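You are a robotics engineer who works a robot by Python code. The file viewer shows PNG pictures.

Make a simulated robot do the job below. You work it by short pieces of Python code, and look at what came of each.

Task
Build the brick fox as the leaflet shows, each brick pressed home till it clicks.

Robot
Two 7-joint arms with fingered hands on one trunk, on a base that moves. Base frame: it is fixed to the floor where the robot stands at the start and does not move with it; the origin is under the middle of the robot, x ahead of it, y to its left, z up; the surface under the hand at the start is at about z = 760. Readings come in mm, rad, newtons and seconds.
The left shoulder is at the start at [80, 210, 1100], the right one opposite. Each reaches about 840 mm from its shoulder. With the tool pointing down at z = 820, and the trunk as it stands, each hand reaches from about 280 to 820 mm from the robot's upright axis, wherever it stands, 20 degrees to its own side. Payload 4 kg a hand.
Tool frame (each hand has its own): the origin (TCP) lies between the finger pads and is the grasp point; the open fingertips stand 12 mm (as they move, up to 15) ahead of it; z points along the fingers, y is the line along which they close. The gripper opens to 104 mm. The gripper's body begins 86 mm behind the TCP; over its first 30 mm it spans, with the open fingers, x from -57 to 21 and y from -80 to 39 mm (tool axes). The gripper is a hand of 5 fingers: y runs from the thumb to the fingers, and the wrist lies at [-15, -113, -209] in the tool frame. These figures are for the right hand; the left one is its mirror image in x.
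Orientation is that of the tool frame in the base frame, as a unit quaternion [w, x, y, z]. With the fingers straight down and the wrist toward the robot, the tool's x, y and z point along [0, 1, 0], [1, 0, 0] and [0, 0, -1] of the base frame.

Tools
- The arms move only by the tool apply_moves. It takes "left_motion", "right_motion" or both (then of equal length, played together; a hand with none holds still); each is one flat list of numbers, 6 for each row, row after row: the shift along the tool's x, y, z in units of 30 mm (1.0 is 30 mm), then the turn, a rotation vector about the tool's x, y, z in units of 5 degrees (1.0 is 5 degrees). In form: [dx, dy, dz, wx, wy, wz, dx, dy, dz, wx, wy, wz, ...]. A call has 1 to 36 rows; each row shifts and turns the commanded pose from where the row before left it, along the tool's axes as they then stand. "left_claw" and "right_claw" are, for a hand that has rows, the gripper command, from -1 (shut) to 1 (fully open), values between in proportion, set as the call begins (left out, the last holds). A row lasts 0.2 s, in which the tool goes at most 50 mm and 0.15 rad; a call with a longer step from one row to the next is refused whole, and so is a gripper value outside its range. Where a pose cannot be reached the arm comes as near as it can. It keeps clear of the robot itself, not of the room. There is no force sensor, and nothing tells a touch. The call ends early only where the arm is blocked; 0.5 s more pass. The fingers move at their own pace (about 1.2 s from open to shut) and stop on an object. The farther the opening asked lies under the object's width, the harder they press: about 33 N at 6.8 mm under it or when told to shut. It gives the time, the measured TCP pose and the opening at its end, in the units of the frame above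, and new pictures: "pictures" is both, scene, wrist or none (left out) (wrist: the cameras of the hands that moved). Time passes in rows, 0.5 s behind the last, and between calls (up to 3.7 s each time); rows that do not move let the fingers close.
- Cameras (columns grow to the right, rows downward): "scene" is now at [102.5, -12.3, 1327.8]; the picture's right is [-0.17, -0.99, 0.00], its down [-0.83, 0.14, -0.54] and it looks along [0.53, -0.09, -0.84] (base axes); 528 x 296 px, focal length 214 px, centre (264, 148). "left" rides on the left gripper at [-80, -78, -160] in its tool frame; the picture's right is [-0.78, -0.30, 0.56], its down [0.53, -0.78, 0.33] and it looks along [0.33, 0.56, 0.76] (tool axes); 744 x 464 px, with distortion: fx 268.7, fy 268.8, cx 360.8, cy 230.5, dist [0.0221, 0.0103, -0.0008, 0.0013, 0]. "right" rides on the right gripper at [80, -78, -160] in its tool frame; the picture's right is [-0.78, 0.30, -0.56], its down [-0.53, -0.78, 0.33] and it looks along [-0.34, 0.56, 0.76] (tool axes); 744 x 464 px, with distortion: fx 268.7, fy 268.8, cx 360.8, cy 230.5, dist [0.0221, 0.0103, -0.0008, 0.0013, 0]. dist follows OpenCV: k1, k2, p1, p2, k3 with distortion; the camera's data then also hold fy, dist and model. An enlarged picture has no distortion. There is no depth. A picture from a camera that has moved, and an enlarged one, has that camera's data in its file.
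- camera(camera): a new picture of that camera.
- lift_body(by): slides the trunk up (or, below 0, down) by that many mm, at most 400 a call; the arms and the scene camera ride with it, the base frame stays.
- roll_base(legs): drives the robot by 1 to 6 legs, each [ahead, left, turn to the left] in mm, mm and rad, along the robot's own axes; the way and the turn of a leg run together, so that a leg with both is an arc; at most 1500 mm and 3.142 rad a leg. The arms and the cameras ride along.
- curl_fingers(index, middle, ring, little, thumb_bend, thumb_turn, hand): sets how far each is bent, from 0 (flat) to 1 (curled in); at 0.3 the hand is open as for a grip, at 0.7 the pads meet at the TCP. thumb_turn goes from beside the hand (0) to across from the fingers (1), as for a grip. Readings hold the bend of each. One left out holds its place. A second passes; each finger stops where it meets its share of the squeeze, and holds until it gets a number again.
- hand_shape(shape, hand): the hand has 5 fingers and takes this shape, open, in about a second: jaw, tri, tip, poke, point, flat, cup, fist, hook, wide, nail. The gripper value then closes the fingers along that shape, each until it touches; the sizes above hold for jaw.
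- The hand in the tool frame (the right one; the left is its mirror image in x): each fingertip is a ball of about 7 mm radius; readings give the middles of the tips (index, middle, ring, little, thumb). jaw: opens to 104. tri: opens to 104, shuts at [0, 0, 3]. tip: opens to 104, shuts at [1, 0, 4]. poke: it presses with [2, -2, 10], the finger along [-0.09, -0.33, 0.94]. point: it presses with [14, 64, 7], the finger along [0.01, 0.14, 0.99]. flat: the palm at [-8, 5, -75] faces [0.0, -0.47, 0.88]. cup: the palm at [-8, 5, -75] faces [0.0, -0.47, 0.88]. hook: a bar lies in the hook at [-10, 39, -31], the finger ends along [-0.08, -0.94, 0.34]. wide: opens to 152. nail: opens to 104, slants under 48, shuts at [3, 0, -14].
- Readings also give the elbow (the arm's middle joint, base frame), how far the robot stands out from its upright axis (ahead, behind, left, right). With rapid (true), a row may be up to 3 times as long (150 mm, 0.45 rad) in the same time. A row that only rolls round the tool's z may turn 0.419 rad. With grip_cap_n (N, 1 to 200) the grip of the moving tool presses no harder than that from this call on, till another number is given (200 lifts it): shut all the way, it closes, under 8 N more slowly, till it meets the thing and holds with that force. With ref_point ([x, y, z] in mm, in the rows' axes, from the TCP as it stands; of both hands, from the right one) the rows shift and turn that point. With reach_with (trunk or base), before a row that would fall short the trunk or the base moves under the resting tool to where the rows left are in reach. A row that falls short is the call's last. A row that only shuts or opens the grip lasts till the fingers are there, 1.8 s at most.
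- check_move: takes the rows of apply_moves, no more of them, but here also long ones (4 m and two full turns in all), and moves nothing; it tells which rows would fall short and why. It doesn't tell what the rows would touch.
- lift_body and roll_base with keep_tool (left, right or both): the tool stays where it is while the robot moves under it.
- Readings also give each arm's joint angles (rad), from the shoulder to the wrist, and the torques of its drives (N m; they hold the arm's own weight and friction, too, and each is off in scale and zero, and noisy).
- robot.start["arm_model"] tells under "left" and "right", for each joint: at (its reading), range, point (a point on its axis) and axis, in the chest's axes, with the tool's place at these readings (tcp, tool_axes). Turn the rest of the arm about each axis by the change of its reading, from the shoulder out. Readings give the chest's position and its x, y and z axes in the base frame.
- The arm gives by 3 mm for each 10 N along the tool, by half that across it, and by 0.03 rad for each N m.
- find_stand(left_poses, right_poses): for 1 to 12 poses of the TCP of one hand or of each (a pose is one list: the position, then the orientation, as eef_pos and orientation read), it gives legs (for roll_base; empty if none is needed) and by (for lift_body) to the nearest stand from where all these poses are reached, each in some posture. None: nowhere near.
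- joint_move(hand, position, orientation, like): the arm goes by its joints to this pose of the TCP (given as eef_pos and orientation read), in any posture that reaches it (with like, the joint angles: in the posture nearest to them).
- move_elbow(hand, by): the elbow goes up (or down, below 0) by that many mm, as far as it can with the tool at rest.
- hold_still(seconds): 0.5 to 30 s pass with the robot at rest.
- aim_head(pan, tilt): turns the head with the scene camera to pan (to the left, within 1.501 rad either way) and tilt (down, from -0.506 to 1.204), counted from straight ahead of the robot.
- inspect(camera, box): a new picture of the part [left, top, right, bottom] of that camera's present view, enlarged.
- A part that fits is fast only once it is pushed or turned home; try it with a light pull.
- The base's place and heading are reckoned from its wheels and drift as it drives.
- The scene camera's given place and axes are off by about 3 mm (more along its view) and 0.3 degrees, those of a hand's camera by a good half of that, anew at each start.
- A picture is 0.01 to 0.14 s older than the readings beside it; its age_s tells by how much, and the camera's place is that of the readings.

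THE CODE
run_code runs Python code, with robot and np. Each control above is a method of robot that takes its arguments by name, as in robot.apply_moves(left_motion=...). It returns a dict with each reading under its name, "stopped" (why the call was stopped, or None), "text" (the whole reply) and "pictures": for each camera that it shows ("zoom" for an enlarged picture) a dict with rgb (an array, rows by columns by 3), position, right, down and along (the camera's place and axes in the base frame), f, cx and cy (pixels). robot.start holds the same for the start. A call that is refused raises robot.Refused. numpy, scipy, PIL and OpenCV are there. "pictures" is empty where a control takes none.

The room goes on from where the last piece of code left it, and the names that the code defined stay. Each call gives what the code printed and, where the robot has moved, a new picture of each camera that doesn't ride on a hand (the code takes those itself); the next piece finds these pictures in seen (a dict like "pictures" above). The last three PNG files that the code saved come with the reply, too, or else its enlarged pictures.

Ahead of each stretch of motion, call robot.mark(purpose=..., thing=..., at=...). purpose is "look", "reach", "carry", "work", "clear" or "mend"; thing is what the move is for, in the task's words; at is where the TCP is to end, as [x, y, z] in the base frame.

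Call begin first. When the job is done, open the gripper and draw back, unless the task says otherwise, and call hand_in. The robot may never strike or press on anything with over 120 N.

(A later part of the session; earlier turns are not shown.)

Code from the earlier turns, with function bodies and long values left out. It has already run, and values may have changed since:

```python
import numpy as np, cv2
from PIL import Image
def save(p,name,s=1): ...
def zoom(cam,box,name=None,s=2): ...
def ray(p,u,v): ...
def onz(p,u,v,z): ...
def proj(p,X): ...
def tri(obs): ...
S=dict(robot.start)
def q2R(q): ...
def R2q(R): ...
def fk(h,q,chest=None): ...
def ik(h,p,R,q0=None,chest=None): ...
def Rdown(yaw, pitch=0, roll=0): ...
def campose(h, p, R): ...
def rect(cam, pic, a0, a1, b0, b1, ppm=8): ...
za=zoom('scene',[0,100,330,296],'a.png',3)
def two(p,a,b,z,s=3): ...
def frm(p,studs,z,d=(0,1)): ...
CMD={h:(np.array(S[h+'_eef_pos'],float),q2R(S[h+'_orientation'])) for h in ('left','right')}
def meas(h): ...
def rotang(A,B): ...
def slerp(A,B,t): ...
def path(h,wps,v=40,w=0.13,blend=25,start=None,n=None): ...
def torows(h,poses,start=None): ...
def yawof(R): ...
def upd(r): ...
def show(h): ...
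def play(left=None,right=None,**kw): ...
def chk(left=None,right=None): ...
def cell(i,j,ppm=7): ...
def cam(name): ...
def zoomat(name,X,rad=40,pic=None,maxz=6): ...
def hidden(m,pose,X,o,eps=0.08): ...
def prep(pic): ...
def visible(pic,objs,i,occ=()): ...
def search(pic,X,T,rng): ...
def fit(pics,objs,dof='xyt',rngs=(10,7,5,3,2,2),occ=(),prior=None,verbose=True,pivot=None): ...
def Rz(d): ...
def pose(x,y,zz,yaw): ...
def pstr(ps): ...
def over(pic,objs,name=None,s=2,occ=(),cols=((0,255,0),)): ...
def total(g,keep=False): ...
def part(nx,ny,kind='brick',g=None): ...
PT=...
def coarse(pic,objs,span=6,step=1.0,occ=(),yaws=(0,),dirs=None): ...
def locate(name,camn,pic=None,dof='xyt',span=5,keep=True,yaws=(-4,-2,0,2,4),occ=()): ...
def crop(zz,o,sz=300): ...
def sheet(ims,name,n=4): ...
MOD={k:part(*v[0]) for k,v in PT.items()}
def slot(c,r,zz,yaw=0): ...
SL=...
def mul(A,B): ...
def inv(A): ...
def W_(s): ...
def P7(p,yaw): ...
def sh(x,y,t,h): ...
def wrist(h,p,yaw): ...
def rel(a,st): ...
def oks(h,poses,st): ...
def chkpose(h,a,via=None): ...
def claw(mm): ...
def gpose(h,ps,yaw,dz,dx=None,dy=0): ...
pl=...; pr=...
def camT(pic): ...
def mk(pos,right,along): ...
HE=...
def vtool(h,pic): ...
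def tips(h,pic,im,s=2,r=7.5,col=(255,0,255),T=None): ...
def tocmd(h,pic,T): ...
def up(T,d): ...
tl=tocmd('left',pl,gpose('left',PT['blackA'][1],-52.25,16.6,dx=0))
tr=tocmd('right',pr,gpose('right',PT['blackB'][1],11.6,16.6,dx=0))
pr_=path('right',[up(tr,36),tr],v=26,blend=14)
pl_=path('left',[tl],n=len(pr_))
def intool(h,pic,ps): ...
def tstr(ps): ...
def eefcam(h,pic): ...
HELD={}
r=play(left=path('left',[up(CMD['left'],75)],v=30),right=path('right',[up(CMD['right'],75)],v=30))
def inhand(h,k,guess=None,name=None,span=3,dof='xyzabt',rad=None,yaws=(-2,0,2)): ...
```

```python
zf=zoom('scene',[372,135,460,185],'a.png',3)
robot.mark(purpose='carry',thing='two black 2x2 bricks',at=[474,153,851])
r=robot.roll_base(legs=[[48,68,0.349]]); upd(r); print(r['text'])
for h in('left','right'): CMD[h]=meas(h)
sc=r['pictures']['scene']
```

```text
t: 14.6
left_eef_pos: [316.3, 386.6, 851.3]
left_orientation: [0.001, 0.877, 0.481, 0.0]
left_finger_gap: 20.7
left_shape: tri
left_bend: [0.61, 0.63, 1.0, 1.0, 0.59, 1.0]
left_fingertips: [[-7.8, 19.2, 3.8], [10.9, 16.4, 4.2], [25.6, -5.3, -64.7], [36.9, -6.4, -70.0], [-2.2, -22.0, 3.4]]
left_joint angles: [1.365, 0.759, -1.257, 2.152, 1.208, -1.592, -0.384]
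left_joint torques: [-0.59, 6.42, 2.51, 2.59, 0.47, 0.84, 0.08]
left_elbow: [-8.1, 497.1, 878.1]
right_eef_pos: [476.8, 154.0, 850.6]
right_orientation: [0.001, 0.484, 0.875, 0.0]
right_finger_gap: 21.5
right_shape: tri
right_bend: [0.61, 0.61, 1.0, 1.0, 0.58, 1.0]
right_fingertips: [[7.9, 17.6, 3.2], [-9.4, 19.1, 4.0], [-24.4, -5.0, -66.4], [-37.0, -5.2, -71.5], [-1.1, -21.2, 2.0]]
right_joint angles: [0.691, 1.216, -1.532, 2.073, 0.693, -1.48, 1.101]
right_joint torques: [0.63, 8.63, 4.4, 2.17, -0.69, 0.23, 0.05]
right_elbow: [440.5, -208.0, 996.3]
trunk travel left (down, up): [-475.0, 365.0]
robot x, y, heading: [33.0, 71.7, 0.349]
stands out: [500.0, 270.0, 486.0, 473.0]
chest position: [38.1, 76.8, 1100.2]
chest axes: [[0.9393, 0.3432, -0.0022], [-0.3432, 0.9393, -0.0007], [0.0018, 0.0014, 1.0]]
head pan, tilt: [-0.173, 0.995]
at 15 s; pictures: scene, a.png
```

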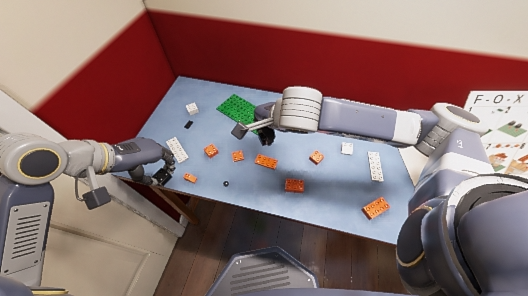

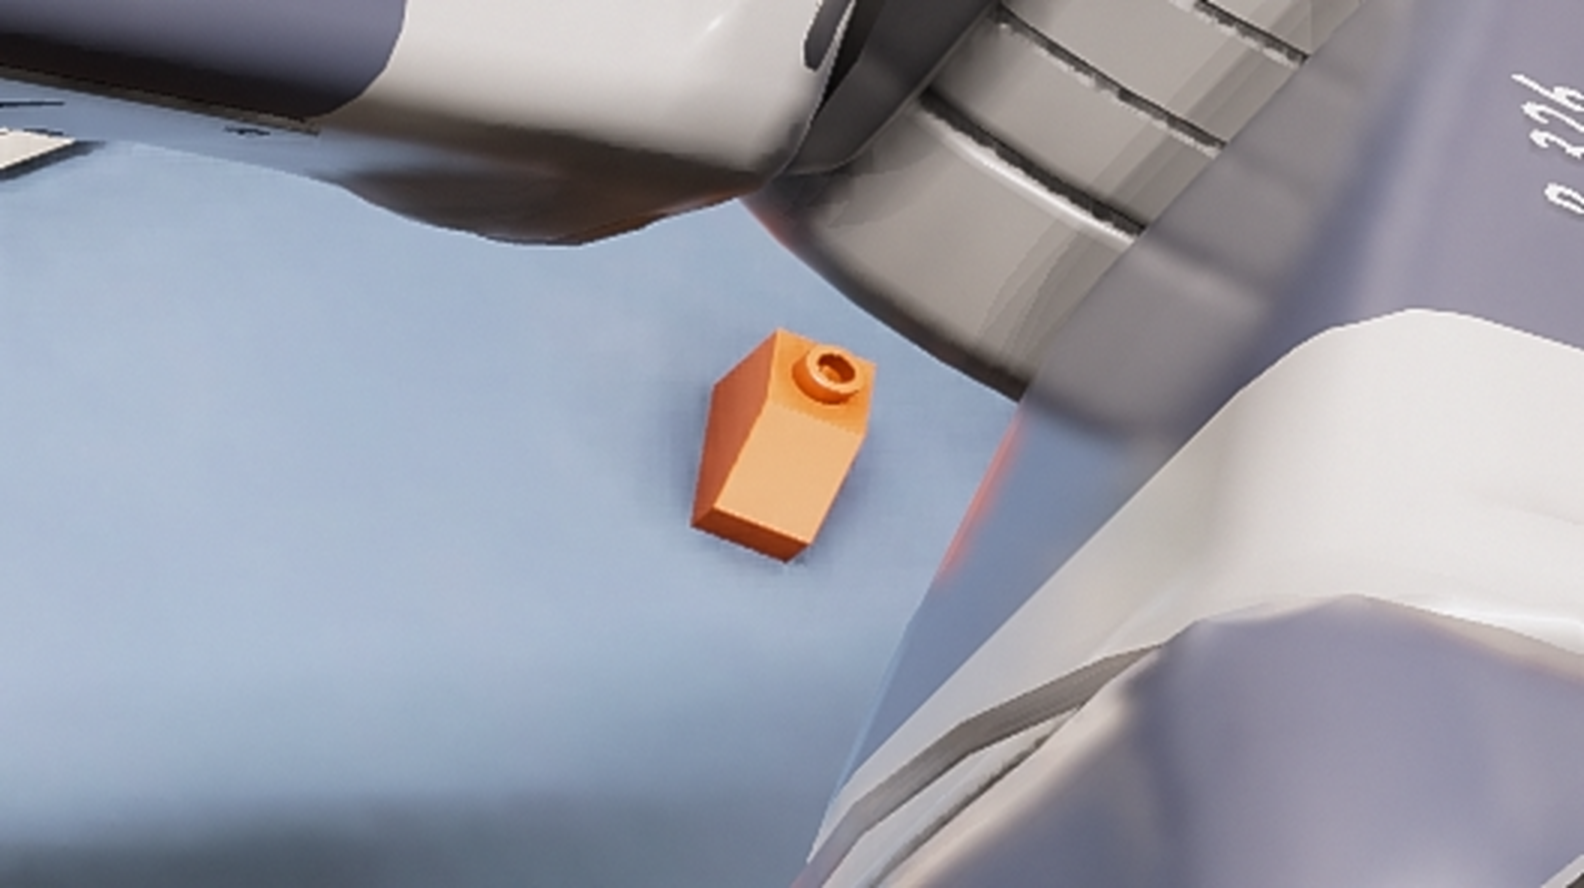

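```python
c=np.mean([onz(zf,u/3,v/3,z_) for u,v,z_ in[(692,526,760),(787,561,760),(779,330,779),(876,364,779)]],0); e=onz(zf,692/3,526/3,760)-onz(zf,714/3,386/3,760)
PT['slopeB']=[(2,1,'slope'),pose(c[0],c[1],760,np.degrees(np.arctan2(e[1],e[0])))]; MOD['slopeB']=part(2,1,'slope')
o=fit(zf,[(MOD['slopeB'],PT['slopeB'][1])]); PT['slopeB'][1]=o[0][1]; print('slopeB',pstr(o[0][1]),fit.score)
ims=[crop(zf,o,380)]
old={k:v[1] for k,v in PT.items()}
for k in ['white22','btile','wplateA','orangeA','slopeA','oplate22','oplate24','eyeA','o23','orangeB','wslope','wplateB','o24']:
    ims.append(crop(*locate(k,'scene',sc,span=9,yaws=(-2,0,2)),380)); print('      d',PT[k][1][0]-old[k][0])
sheet(ims,'a.png')
pr=cam('right'); save(pr,'r.png',2)
```

```text
fit d= [-0.11  0.3   0.    0.    0.   -0.26] n 149 inl 0.99 rms 0.42 sd [0.05 0.06 0.2 ]
slopeB [ 336.5  -513.73  760.  ] yaw 142.83 up [0. 0.] 0.6430344125920257
white22 scene [605.76 439.26 760.  ] yaw 129.88 up [0. 0.] score 0.61
      d [-0.33  1.21  0.  ]
btile scene [541.17 430.01 760.  ] yaw -13.42 up [0. 0.] score 0.64
      d [-0.21  1.21  0.  ]
wplateA scene [439.14 428.45 760.  ] yaw 47.17 up [0. 0.] score 0.63
      d [1.85 1.61 0.  ]
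orangeA scene [450.47 320.75 760.  ] yaw 140.14 up [0. 0.] score 0.63
      d [-0.23  1.18  0.  ]
slopeA scene [352.42 351.37 760.  ] yaw -100.42 up [0. 0.] score 0.63
      d [-0.17  1.46  0.  ]
oplate22 scene [449.94 237.54 760.  ] yaw 114.91 up [0. 0.] score 0.71
      d [1.85 2.29 0.  ]
oplate24 scene [446.51 148.25 760.  ] yaw 80.46 up [0. 0.] score 0.61
      d [1.87 2.67 0.  ]
eyeA scene [356.08 248.24 760.  ] yaw 0.00 up [0. 0.] score 0.58
      d [2.43 2.18 0.  ]
o23 scene [381.09  57.21 760.  ] yaw 93.99 up [0. 0.] score 0.65
      d [2.59 3.12 0.  ]
orangeB scene [483.63   1.17 760.  ] yaw 144.36 up [0. 0.] score 0.69
      d [1.89 3.48 0.  ]
wslope scene [532.1  -90.22 760.  ] yaw 179.74 up [0. 0.] score 0.64
      d [1.96 3.97 0.  ]
wplateB scene [ 489.28 -173.07  760.  ] yaw 2.30 up [0. 0.] score 0.64
      d [0.58 0.93 0.  ]
o24 scene [ 355.66 -158.65  760.  ] yaw 127.76 up [0. 0.] score 0.66
      d [-0.24  1.05  0.  ]
at 15 s; pictures: a.png, r.png
```

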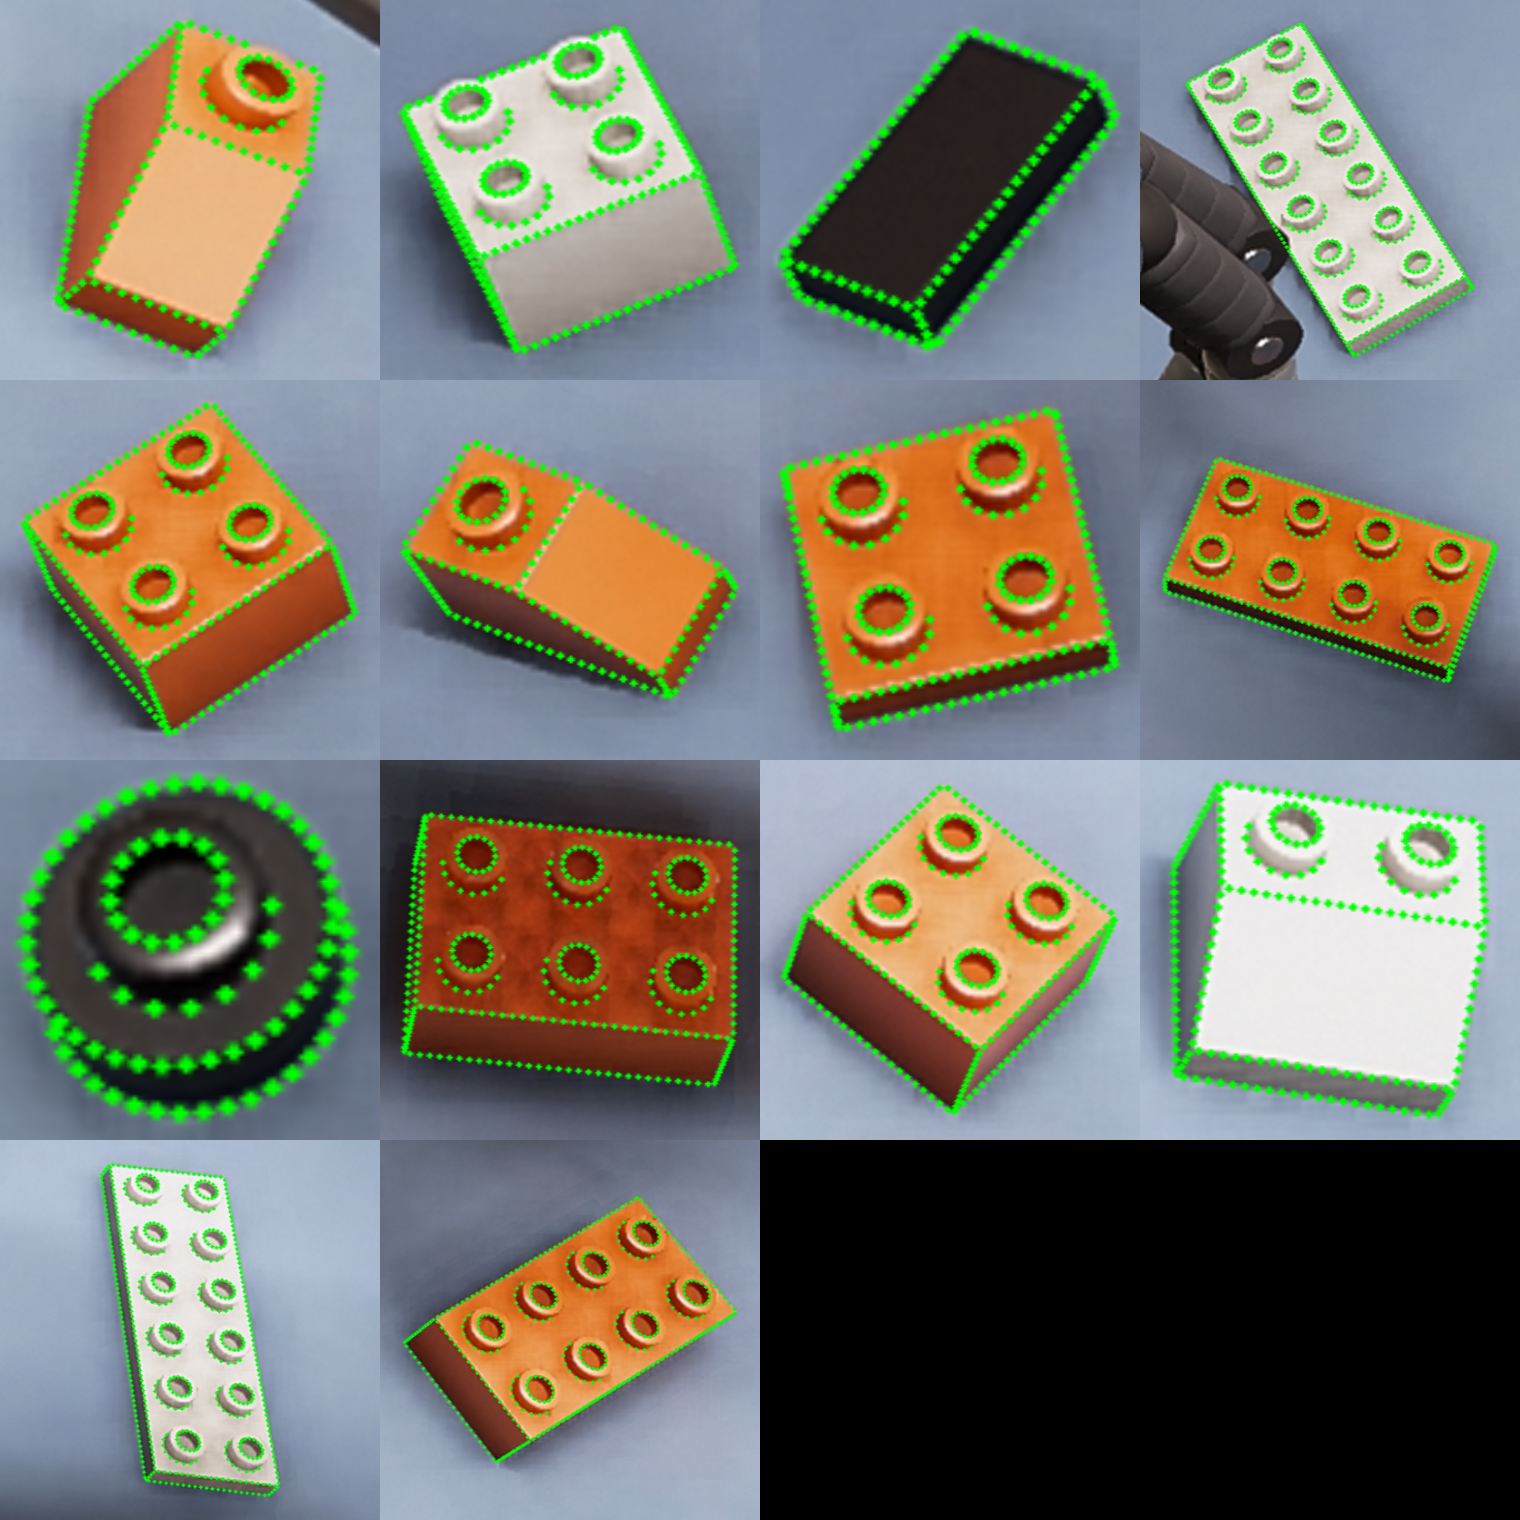

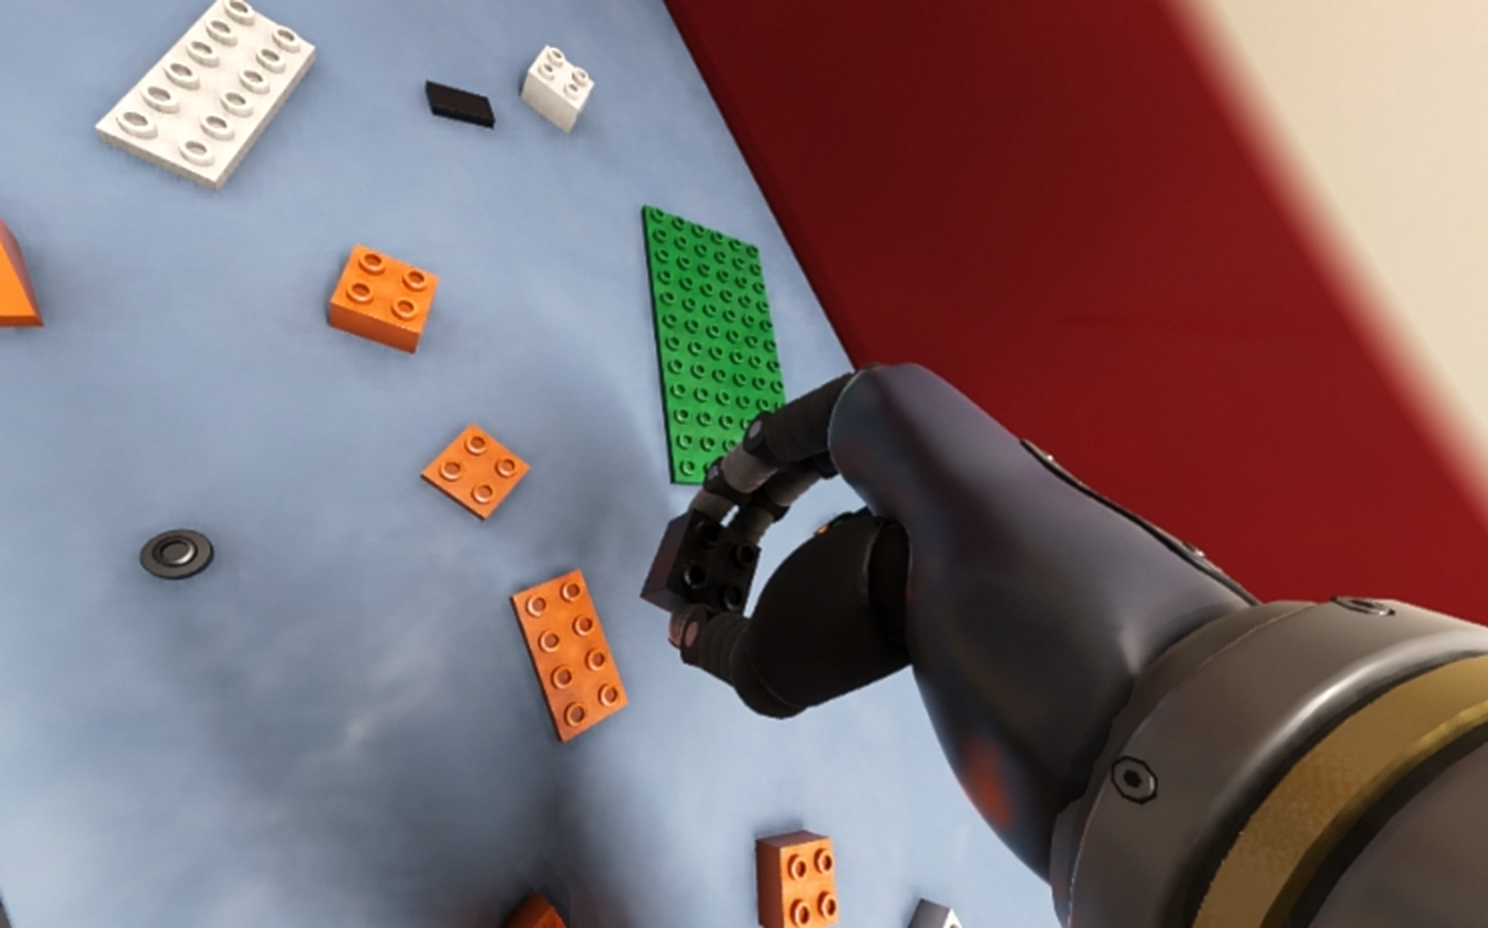

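```python
POLY=np.array([(343,256),(351,231),(371,208),(428,183),(457,179),(630,298),(744,322),(744,464),(525,464),(528,440),(454,339),(392,362),(365,347),(333,322),(333,300),(352,299),(374,303),(389,279),(408,262),(388,262),(380,277),(362,268)],float)
def addmask(h,zz,poly=None):
    P=(POLY if poly is None else poly).copy()
    if h=='left': P[:,0]=2*360.8-P[:,0]
    s=zz['f']/268.7
    K=np.array([[268.7,0,360.8],[0,268.8,230.5],[0,0,1]]); xy=cv2.undistortPoints(P[:,None],K,np.array([0.0221,0.0103,-0.0008,0.0013,0]))[:,0]
    m=np.zeros(zz['rgb'].shape[:2],np.uint8); cv2.fillPoly(m,[(xy*zz['f']+[zz['cx'],zz['cy']]).astype(np.int32)],1); zz['mask']=m; return zz
BUILT=[]   # (part name, slot name)
def asm(B=None):
    B=B or PT['base'][1]; return [(MOD['base'],B)]+[(MOD[k],mul(B,SL[s])) for k,s in BUILT]
def ecam(h,zz): 
    q=eefcam(h,zz); return q
def sym(k,ps,ref):
    """turn the part's pose by its own symmetry so that it is nearest to ref"""
    m=MOD[k]
    if m['kind']=='round':
        d=ps[1].T@ref[1]; return (ps[0],ps[1]@Rz(np.degrees(np.arctan2(d[1,0],d[0,0]))))
    c=[0] if m['kind']=='slope' else [0,90,180,270] if m['nx']==m['ny'] else [0,180]
    return min([(ps[0],ps[1]@Rz(a)) for a in c],key=lambda x:rotang(x[1],ref[1]))
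def see(h,k,s,name='a.png',held=True,span=4,hspan=1.5,poly=None,guess=None):
    """measure the model and the held part in one view; world by the eef reading"""
    pp=ecam(h,cam(h)); T=W_(s); E=meas(h); m=MOD[k]
    hp=mul(E,HELD[h]) if guess is None else guess
    rad=max(np.hypot(m['a'],m['b'])+8,20)
    zn=addmask(h,ecam(h,zoomat(h,(hp[0]+T[0])/2+[0,0,m['h']/3] if held else T[0],rad,pp)),poly)
    zw=addmask(h,ecam(h,zoomat(h,T[0]*0.5+PT['base'][1][0]*0.5,85,pp)),poly)
    occ=[]
    if held:
        o=coarse(zn,[(m,hp)],hspan,0.5,yaws=(-2,0,2) if m['kind']!='round' else (0,)) if hspan else [(m,hp)]
        o=fit(zn,o,'xyzabt' if m['kind']!='round' else 'xyzab',rngs=(5,4,3,2,2),verbose=False,occ=[] if hp[0][2]-T[0][2]>3 else asm()[1:]); hs=fit.score; hp=o[0][1]; HELD[h]=mul(inv(E),hp); occ=o
    A=asm()
    if span: A=coarse(zw,A,span,0.5,occ=occ,yaws=(-0.5,0,0.5))
    A=fit([zw],A,'xyzabt',rngs=(5,3,2),occ=occ,verbose=False,pivot=T[0]); A=fit([zn,zw],A,'xyzabt',rngs=(4,3,2,2),occ=occ,verbose=False,pivot=T[0])
    PT['base'][1]=A[0][1]; T=W_(s); print('base',pstr(A[0][1]),'score %.2f'%fit.score)
    e=None
    if held:
        e=mul(inv(T),sym(k,hp,T)); print(k,'in tool',tstr(HELD[h]),'score %.2f'%hs); print(k,'rel. to slot',pstr(e))
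    if name:
        Image.fromarray(np.hstack([over(zn,occ+A,cols=[(255,0,255)]*len(occ)+[(0,255,0)]*len(A),s=2)[:,250:-250],over(zw,occ+A,cols=[(255,0,255)]*len(occ)+[(255,255,0)]*len(A),s=2)[:,300:-300]])).save(name)
    see.zn=zn; see.zw=zw; see.hp=hp
    return e
def aim(h,k,s,dz,yaw=None,level=True):
    """commanded pose that puts the held part dz over its slot"""
    T=W_(s); T=(T[0]+T[1]@[0,0,dz],T[1]); E=meas(h); H=HELD[h]
    ref=mul((E[0],E[1] if yaw is None else Rdown(yaw)),H); Tt=sym(k,T,ref); D=mul(Tt,inv(H)); c,C=CMD[h]
    return (c+D[0]-E[0],D[1]@E[1].T@C)
PT['base'][1]=pose(625.4,253.9,760,-117.5)
t=aim('right','blackB','foot_f',11,yaw=-27.5); print(t[0],yawof(t[1]))
pp=path('right',[up(t,35),t],v=32,blend=20); r=chk(right=pp)
if 'short' not in r['text']:
    robot.mark(purpose='carry',thing='black 2x2 brick, front foot',at=[float(x) for x in t[0]])
    play(right=pp); see('right','blackB','foot_f')
```

```text
[611.97 223.98 792.88] -26.187780782384074
every row is in reach
right fingertips at the last pose, as now bent (base frame): [[631.0, 224.0, 790.0], [624.0, 207.0, 789.0], [595.0, 203.0, 859.0], [589.0, 193.0, 864.0], [592.0, 233.0, 791.0]]
right t 17.3 pos [611.  226.3 791.6] yaw -26.2 meas-cmd [-0.97  2.32 -1.28] [0.08 0.   0.04] gap 21.7 elbow [455.6, -42.3, 982.1] stopped None
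base [626.84 254.28 760.13] yaw -117.66 up [0.   0.08] score 0.57
blackB in tool [ 0.05 -1.99 15.27] yaw 90.77 up [1.03 0.13] score 0.51
blackB rel. to slot [-0.13 -2.91  9.76] yaw 0.74 up [ 0.15 -0.25]
at 17 s; pictures: scene, a.png
```

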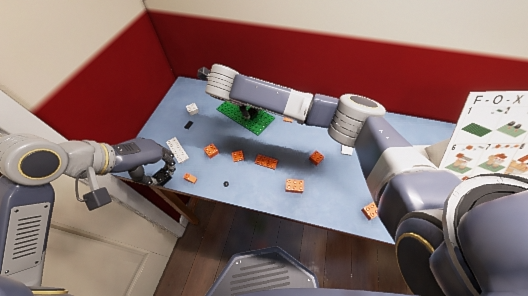

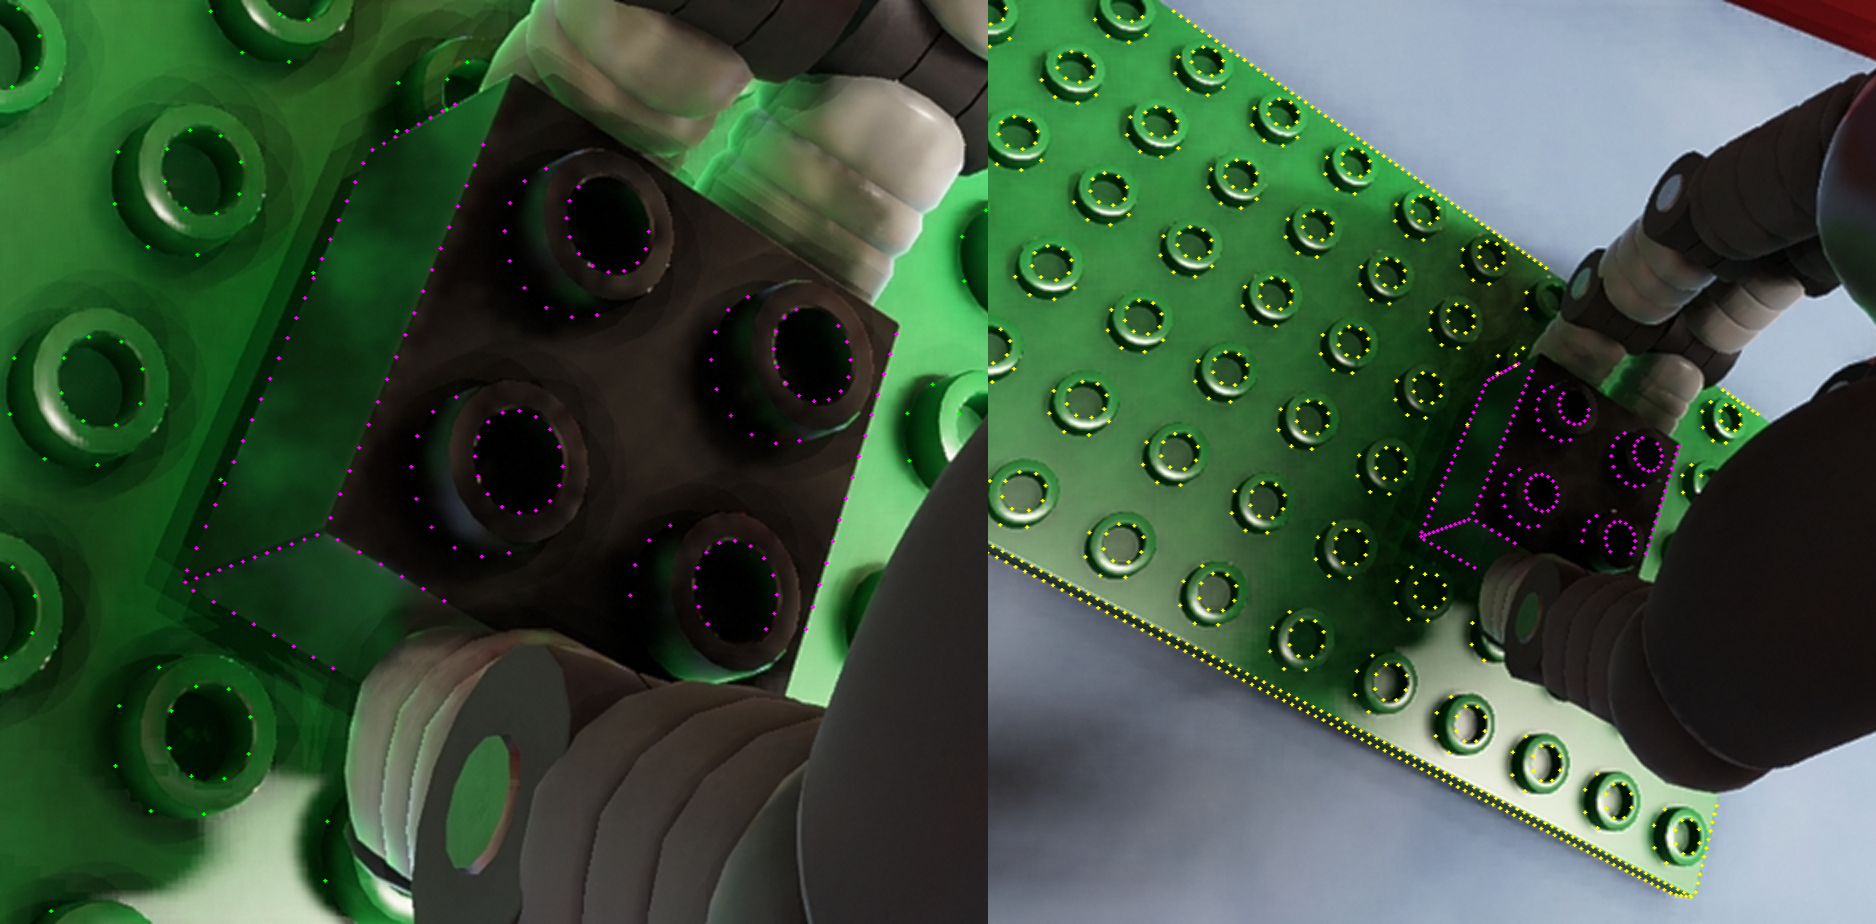

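```python
t=aim('right','blackB','foot_f',5.3)
robot.mark(purpose='carry',thing='black 2x2 brick, front foot',at=[float(x) for x in t[0]])
play(right=path('right',[t],n=2)); see('right','blackB','foot_f',span=2);
```

```text
right t 18.4 pos [614.4 222.9 788.4] yaw -27.1 meas-cmd [-0.15  0.41 -0.01] [-0.01 -0.34 -0.14] gap 21.7 elbow [456.0, -37.4, 986.9] stopped None
base [627.25 252.47 760.48] yaw -117.77 up [-0.04 -0.03] score 0.56
blackB in tool [ 0.08 -2.02 15.26] yaw 90.90 up [1.02 0.12] score 0.52
blackB rel. to slot [-0.19  0.52  6.28] yaw -0.20 up [-0.02 -0.36]
at 18 s; pictures: scene, a.png
```

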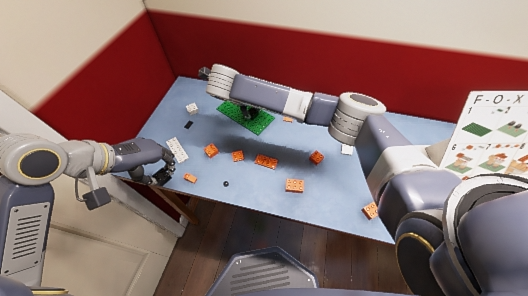

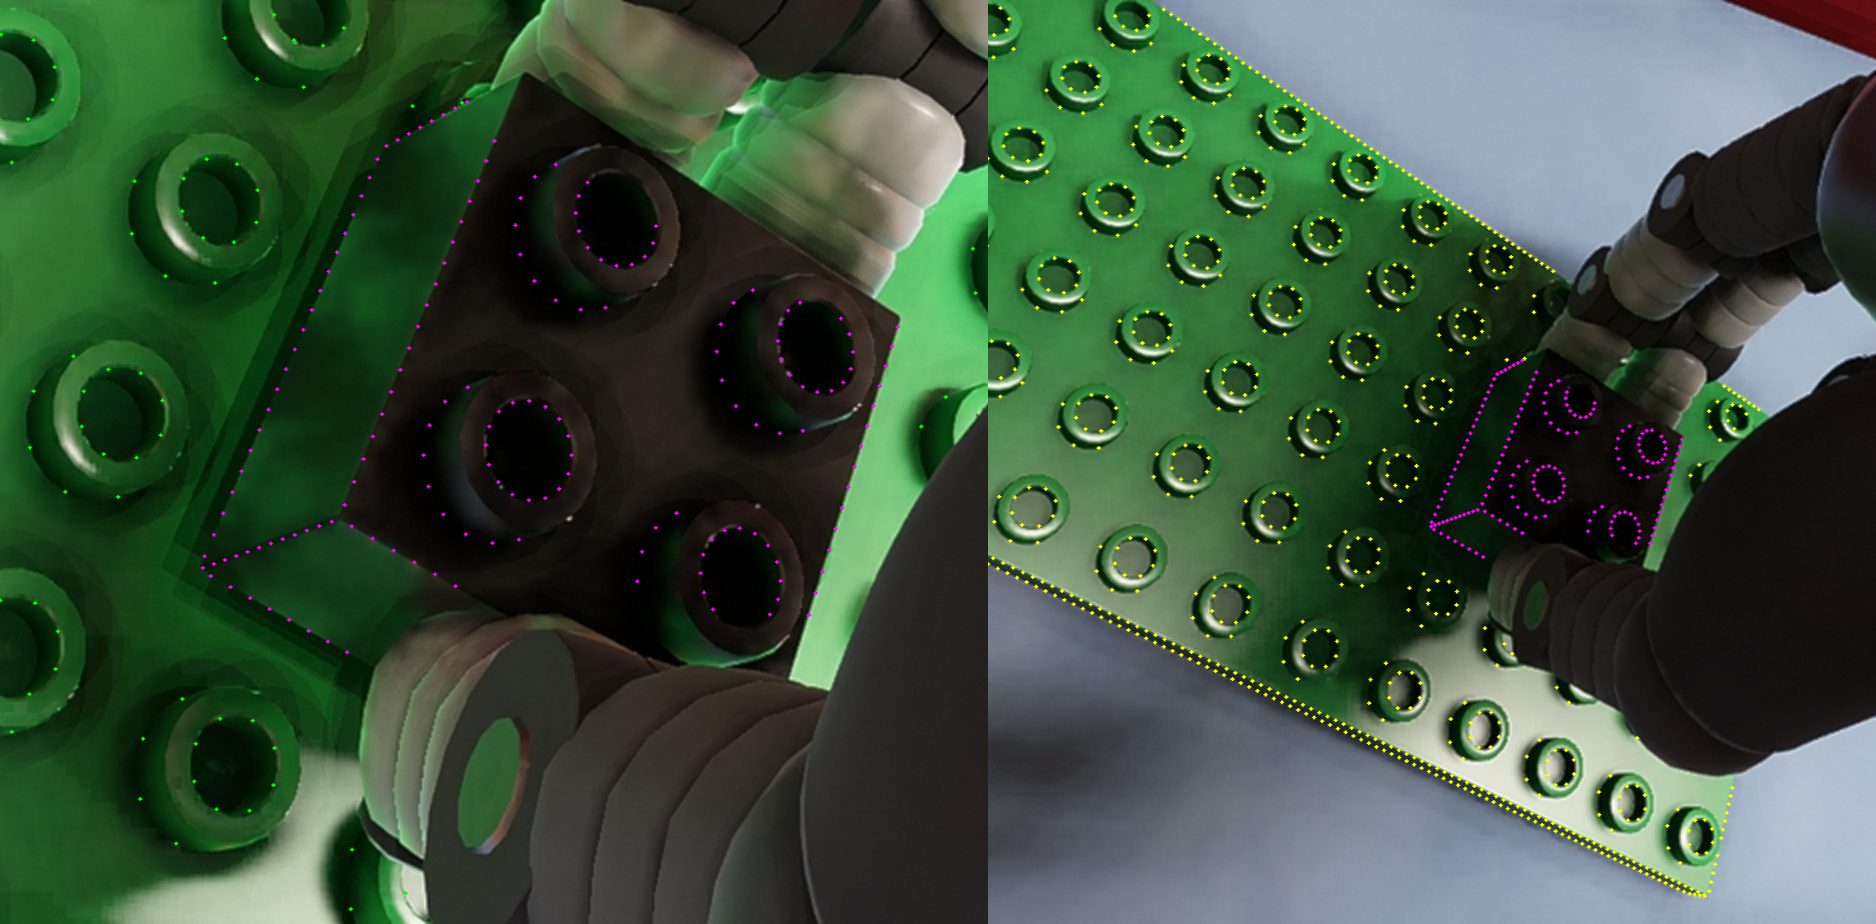

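```python
t=aim('right','blackB','foot_f',-2.0)
robot.mark(purpose='work',thing='black 2x2 brick, front foot',at=[float(x) for x in t[0]])
q0=np.array(S['right_joint torques'])
play(right=path('right',[t],n=4)); see('right','blackB','foot_f',span=2,hspan=3); print(np.array(S['right_joint torques'])-q0,S['right_fingertips'])
```

```text
right t 19.2 pos [612.5 223.1 786.1] yaw -26.9 meas-cmd [-1.59  0.58  5.98] [ 0.33 -0.19 -0.18] gap 21.8 elbow [454.0, -42.0, 984.3] stopped None
base [625.49 252.63 762.15] yaw -117.50 up [ 0.1  -0.08] score 0.55
blackB in tool [-0.24 -1.91 14.86] yaw 90.29 up [1.2  0.25] score 0.49
blackB rel. to slot [0.11 0.15 2.7 ] yaw 0.31 up [0.07 0.27]
[-0.37 -3.96 -0.65 -1.36  0.98  0.1  -0.21] [[7.1, 18.4, 4.0], [-9.8, 18.5, 4.1], [-24.4, -5.0, -66.4], [-37.0, -5.2, -71.5], [-1.5, -20.8, 1.7]]
at 19 s; pictures: scene, a.png
```

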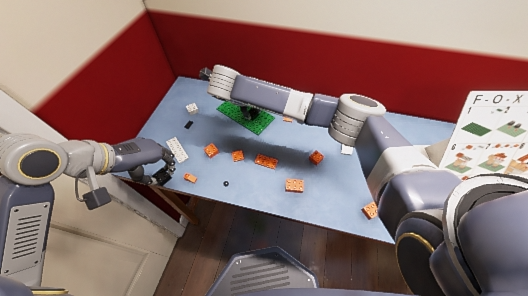

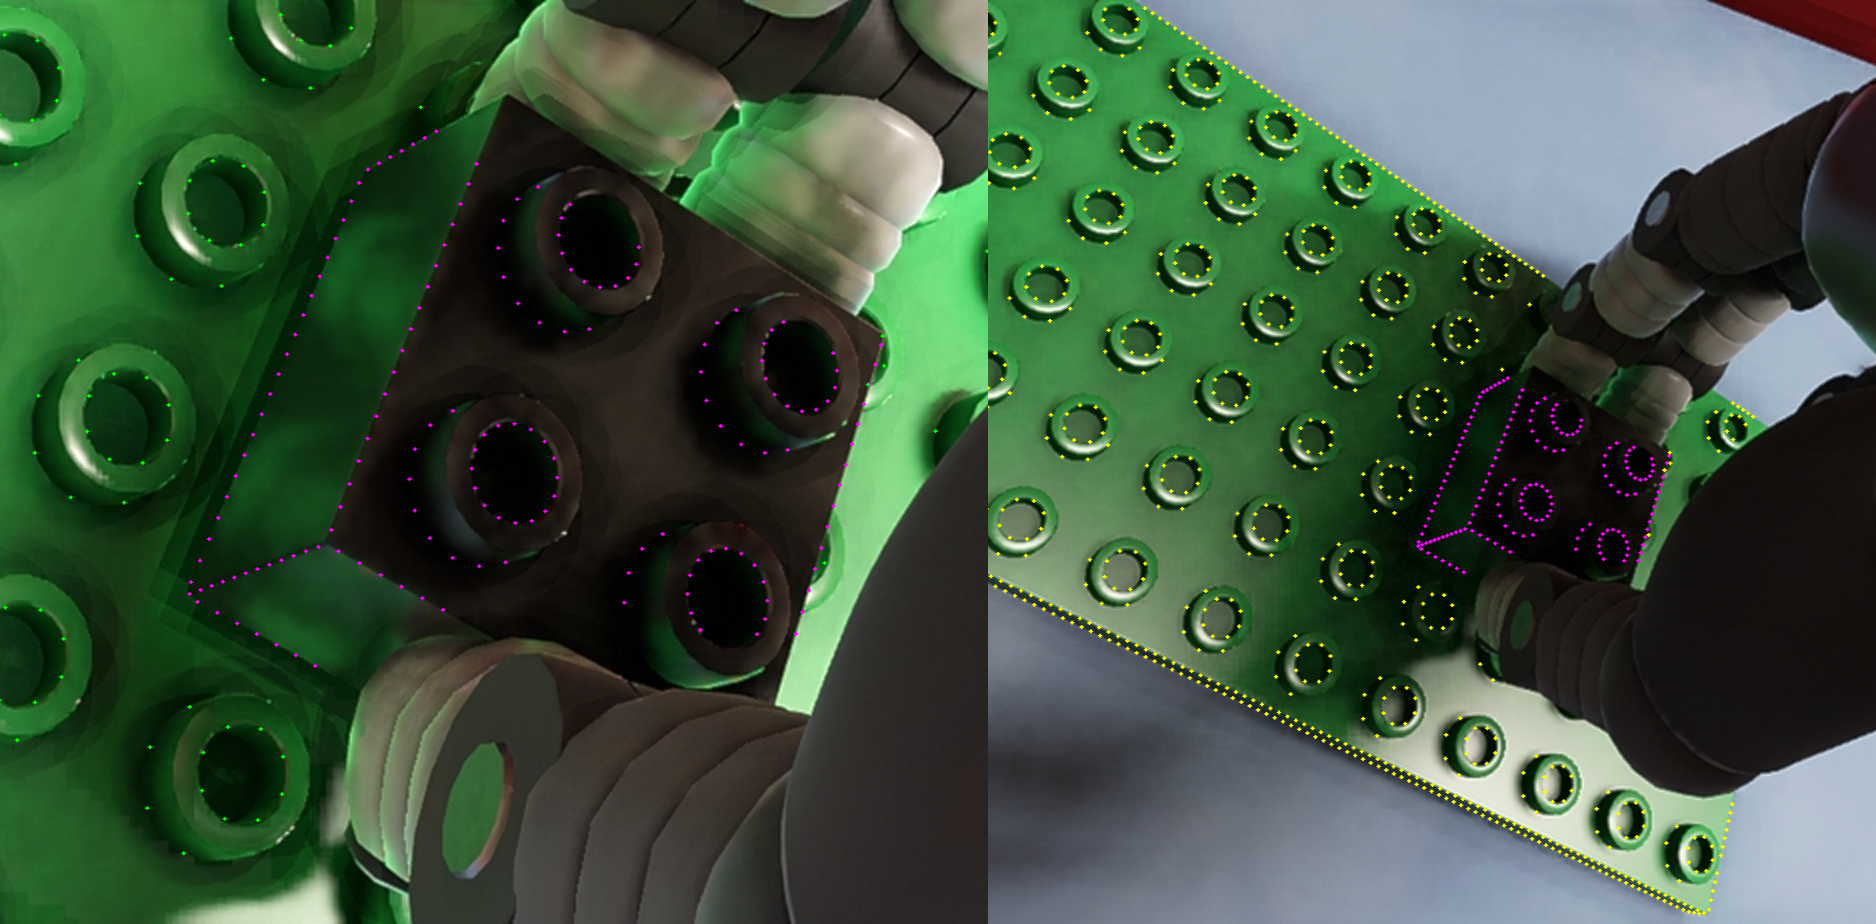

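```python
def force(h,q0):
    q=np.array(S[h+'_joint angles']); p,R,_=fk(h,q); J=np.array([(fk(h,q+1e-4*e)[0]-p)/1e-4 for e in np.eye(7)])/1000
    dt=np.array(S[h+'_joint torques'])-q0; w=np.array([1,1,1,1.3,3,3,3.])
    F=-np.linalg.lstsq(J*w[:,None],dt*w,rcond=None)[0]; Fz=-(J[:,2]*w)@(dt*w)/((J[:,2]*w)@(J[:,2]*w)); return F,round(Fz,1)
print(force('right',q0))
t=up(CMD['right'],-5)
play(right=path('right',[t],n=3)); see('right','blackB','foot_f',span=2,hspan=3); print(force('right',q0),S['right_fingertips'])
```

```text
(array([ 0.02, -0.25,  8.03]), np.float64(8.0))
right t 20.0 pos [613.5 222.  781.2] yaw -26.9 meas-cmd [-0.59 -0.52  6.08] [ 0.33 -0.19 -0.18] gap 21.9 elbow [452.3, -39.5, 980.8] stopped None
base [626.26 251.52 759.63] yaw -117.49 up [ 0.12 -0.05] score 0.56
blackB in tool [-0.41 -2.1  14.62] yaw 90.29 up [1.31 0.34] score 0.40
blackB rel. to slot [0.18 0.16 0.55] yaw 0.29 up [-0.    0.35]
(array([-2.05, -1.05, 13.48]), np.float64(11.8)) [[7.1, 18.4, 4.0], [-10.0, 18.8, 3.1], [-24.4, -5.0, -66.4], [-37.0, -5.2, -71.5], [-0.9, -22.1, 1.8]]
at 20 s; pictures: scene, a.png
```

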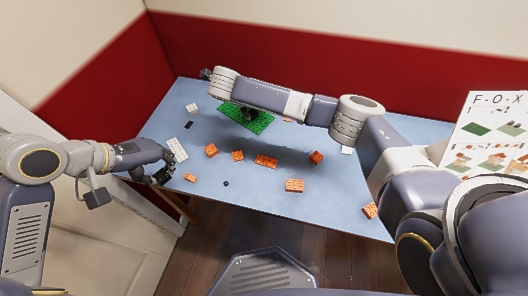

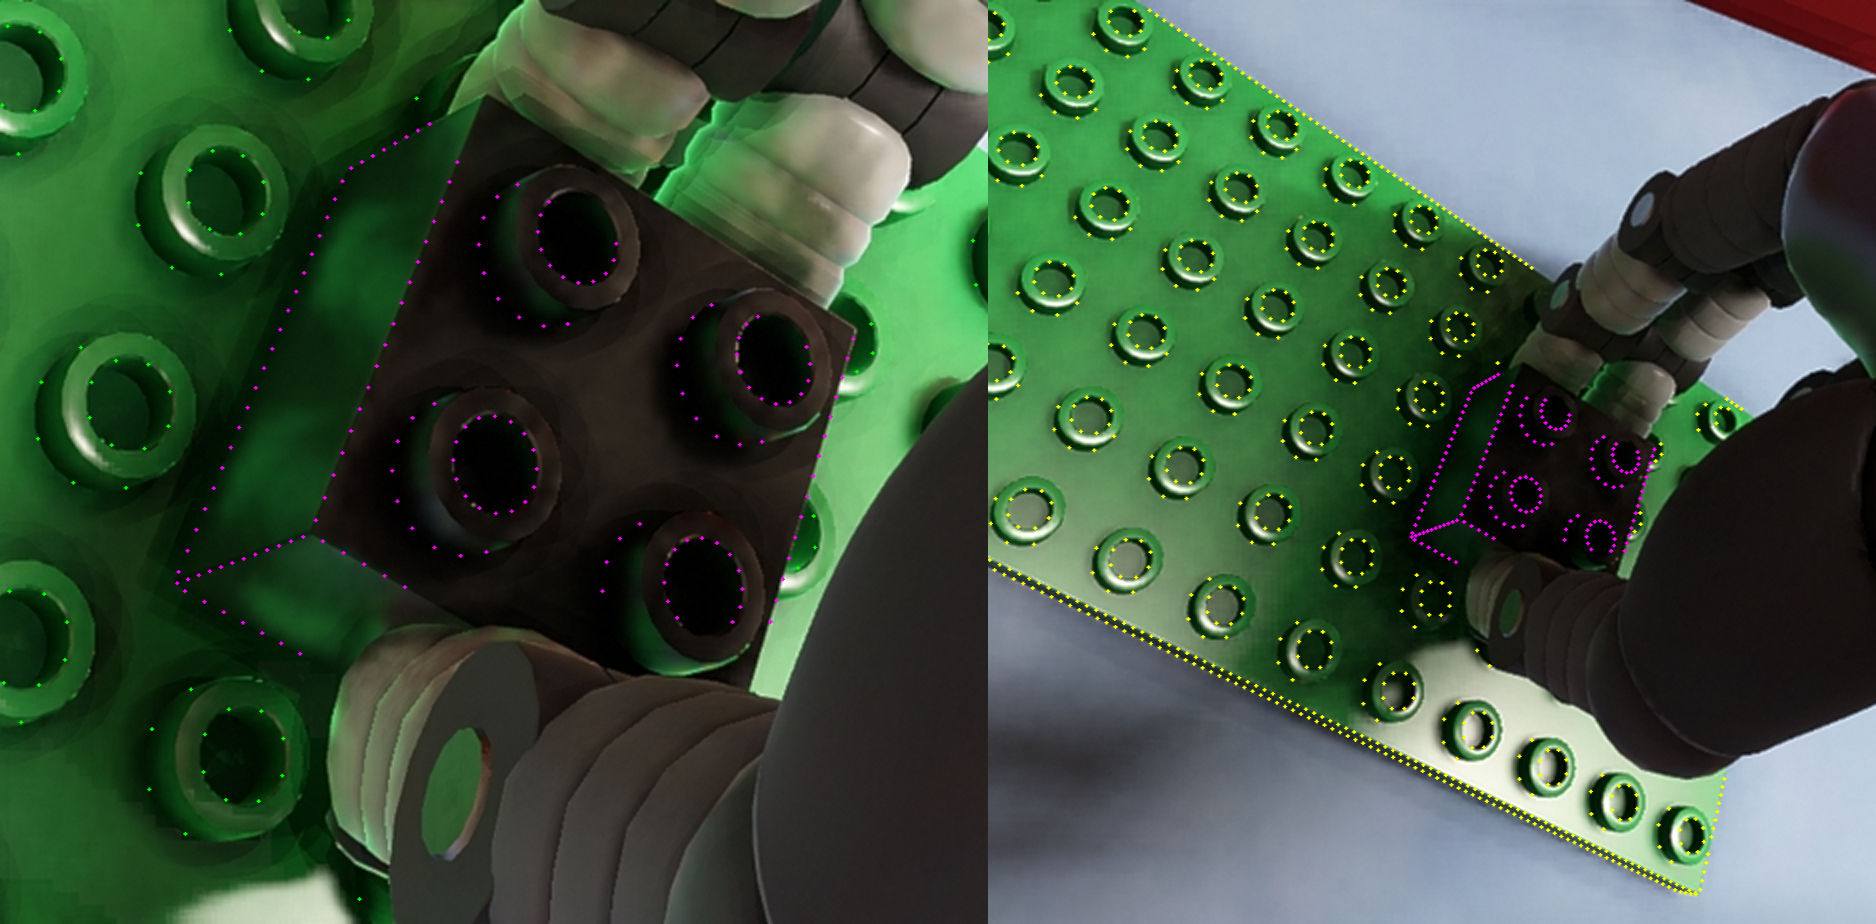

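```python
def seat(k,s,pics=None,dof='z',occ=None,z0=0.5):
    T=W_(s); pics=pics or [see.zn]; others=[o for o,(kk,ss) in zip(asm(),[(0,0)]+BUILT) if ss!=s]
    best=None
    for z_ in (0,1.2,2.5,4):
        o=fit(pics,[(MOD[k],up(T,z_))],dof,rngs=(3,2,2),verbose=False,occ=others if occ is None else occ)
        if best is None or fit.score>best[0]: best=(fit.score,o)
    e=mul(inv(T),best[1][0][1]); print('seat',k,pstr(e),'score %.2f'%best[0]); return e
seat('blackB','foot_f'); seat('blackB','foot_f',dof='zab')
t=up(CMD['right'],-3.5)
play(right=path('right',[t],n=2)); see('right','blackB','foot_f',span=2,hspan=3); print(force('right',q0),S['right_fingertips']); seat('blackB','foot_f'); seat('blackB','foot_f',dof='zab');
```

```text
seat blackB [ 0.   -0.    1.04] yaw -0.00 up [0. 0.] score 0.35
seat blackB [ 0.  -0.   0.9] yaw 0.00 up [0.09 0.32] score 0.39
right t 20.5 pos [613.6 222.  780.9] yaw -27.1 meas-cmd [-0.49 -0.52  9.28] [ 0.42 -0.54 -0.34] gap 21.7 elbow [453.3, -39.6, 979.3] stopped None
base [626.26 251.5  759.64] yaw -117.60 up [ 0.04 -0.06] score 0.55
blackB in tool [-0.51 -2.27 14.4 ] yaw 90.23 up [1.59 0.12] score 0.40
blackB rel. to slot [0.15 0.2  0.46] yaw 0.30 up [-0.09 -0.07]
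(array([-0.04, -0.61, 18.13]), np.float64(18.0)) [[7.1, 18.4, 4.0], [-10.0, 18.8, 3.1], [-24.4, -5.0, -66.4], [-37.0, -5.2, -71.5], [-0.9, -22.1, 1.8]]
seat blackB [-0.   -0.    0.75] yaw -0.00 up [-0. -0.] score 0.39
seat blackB [-0.   -0.    0.75] yaw -0.00 up [-0.04  0.05] score 0.40
at 21 s; pictures: scene, a.png
```

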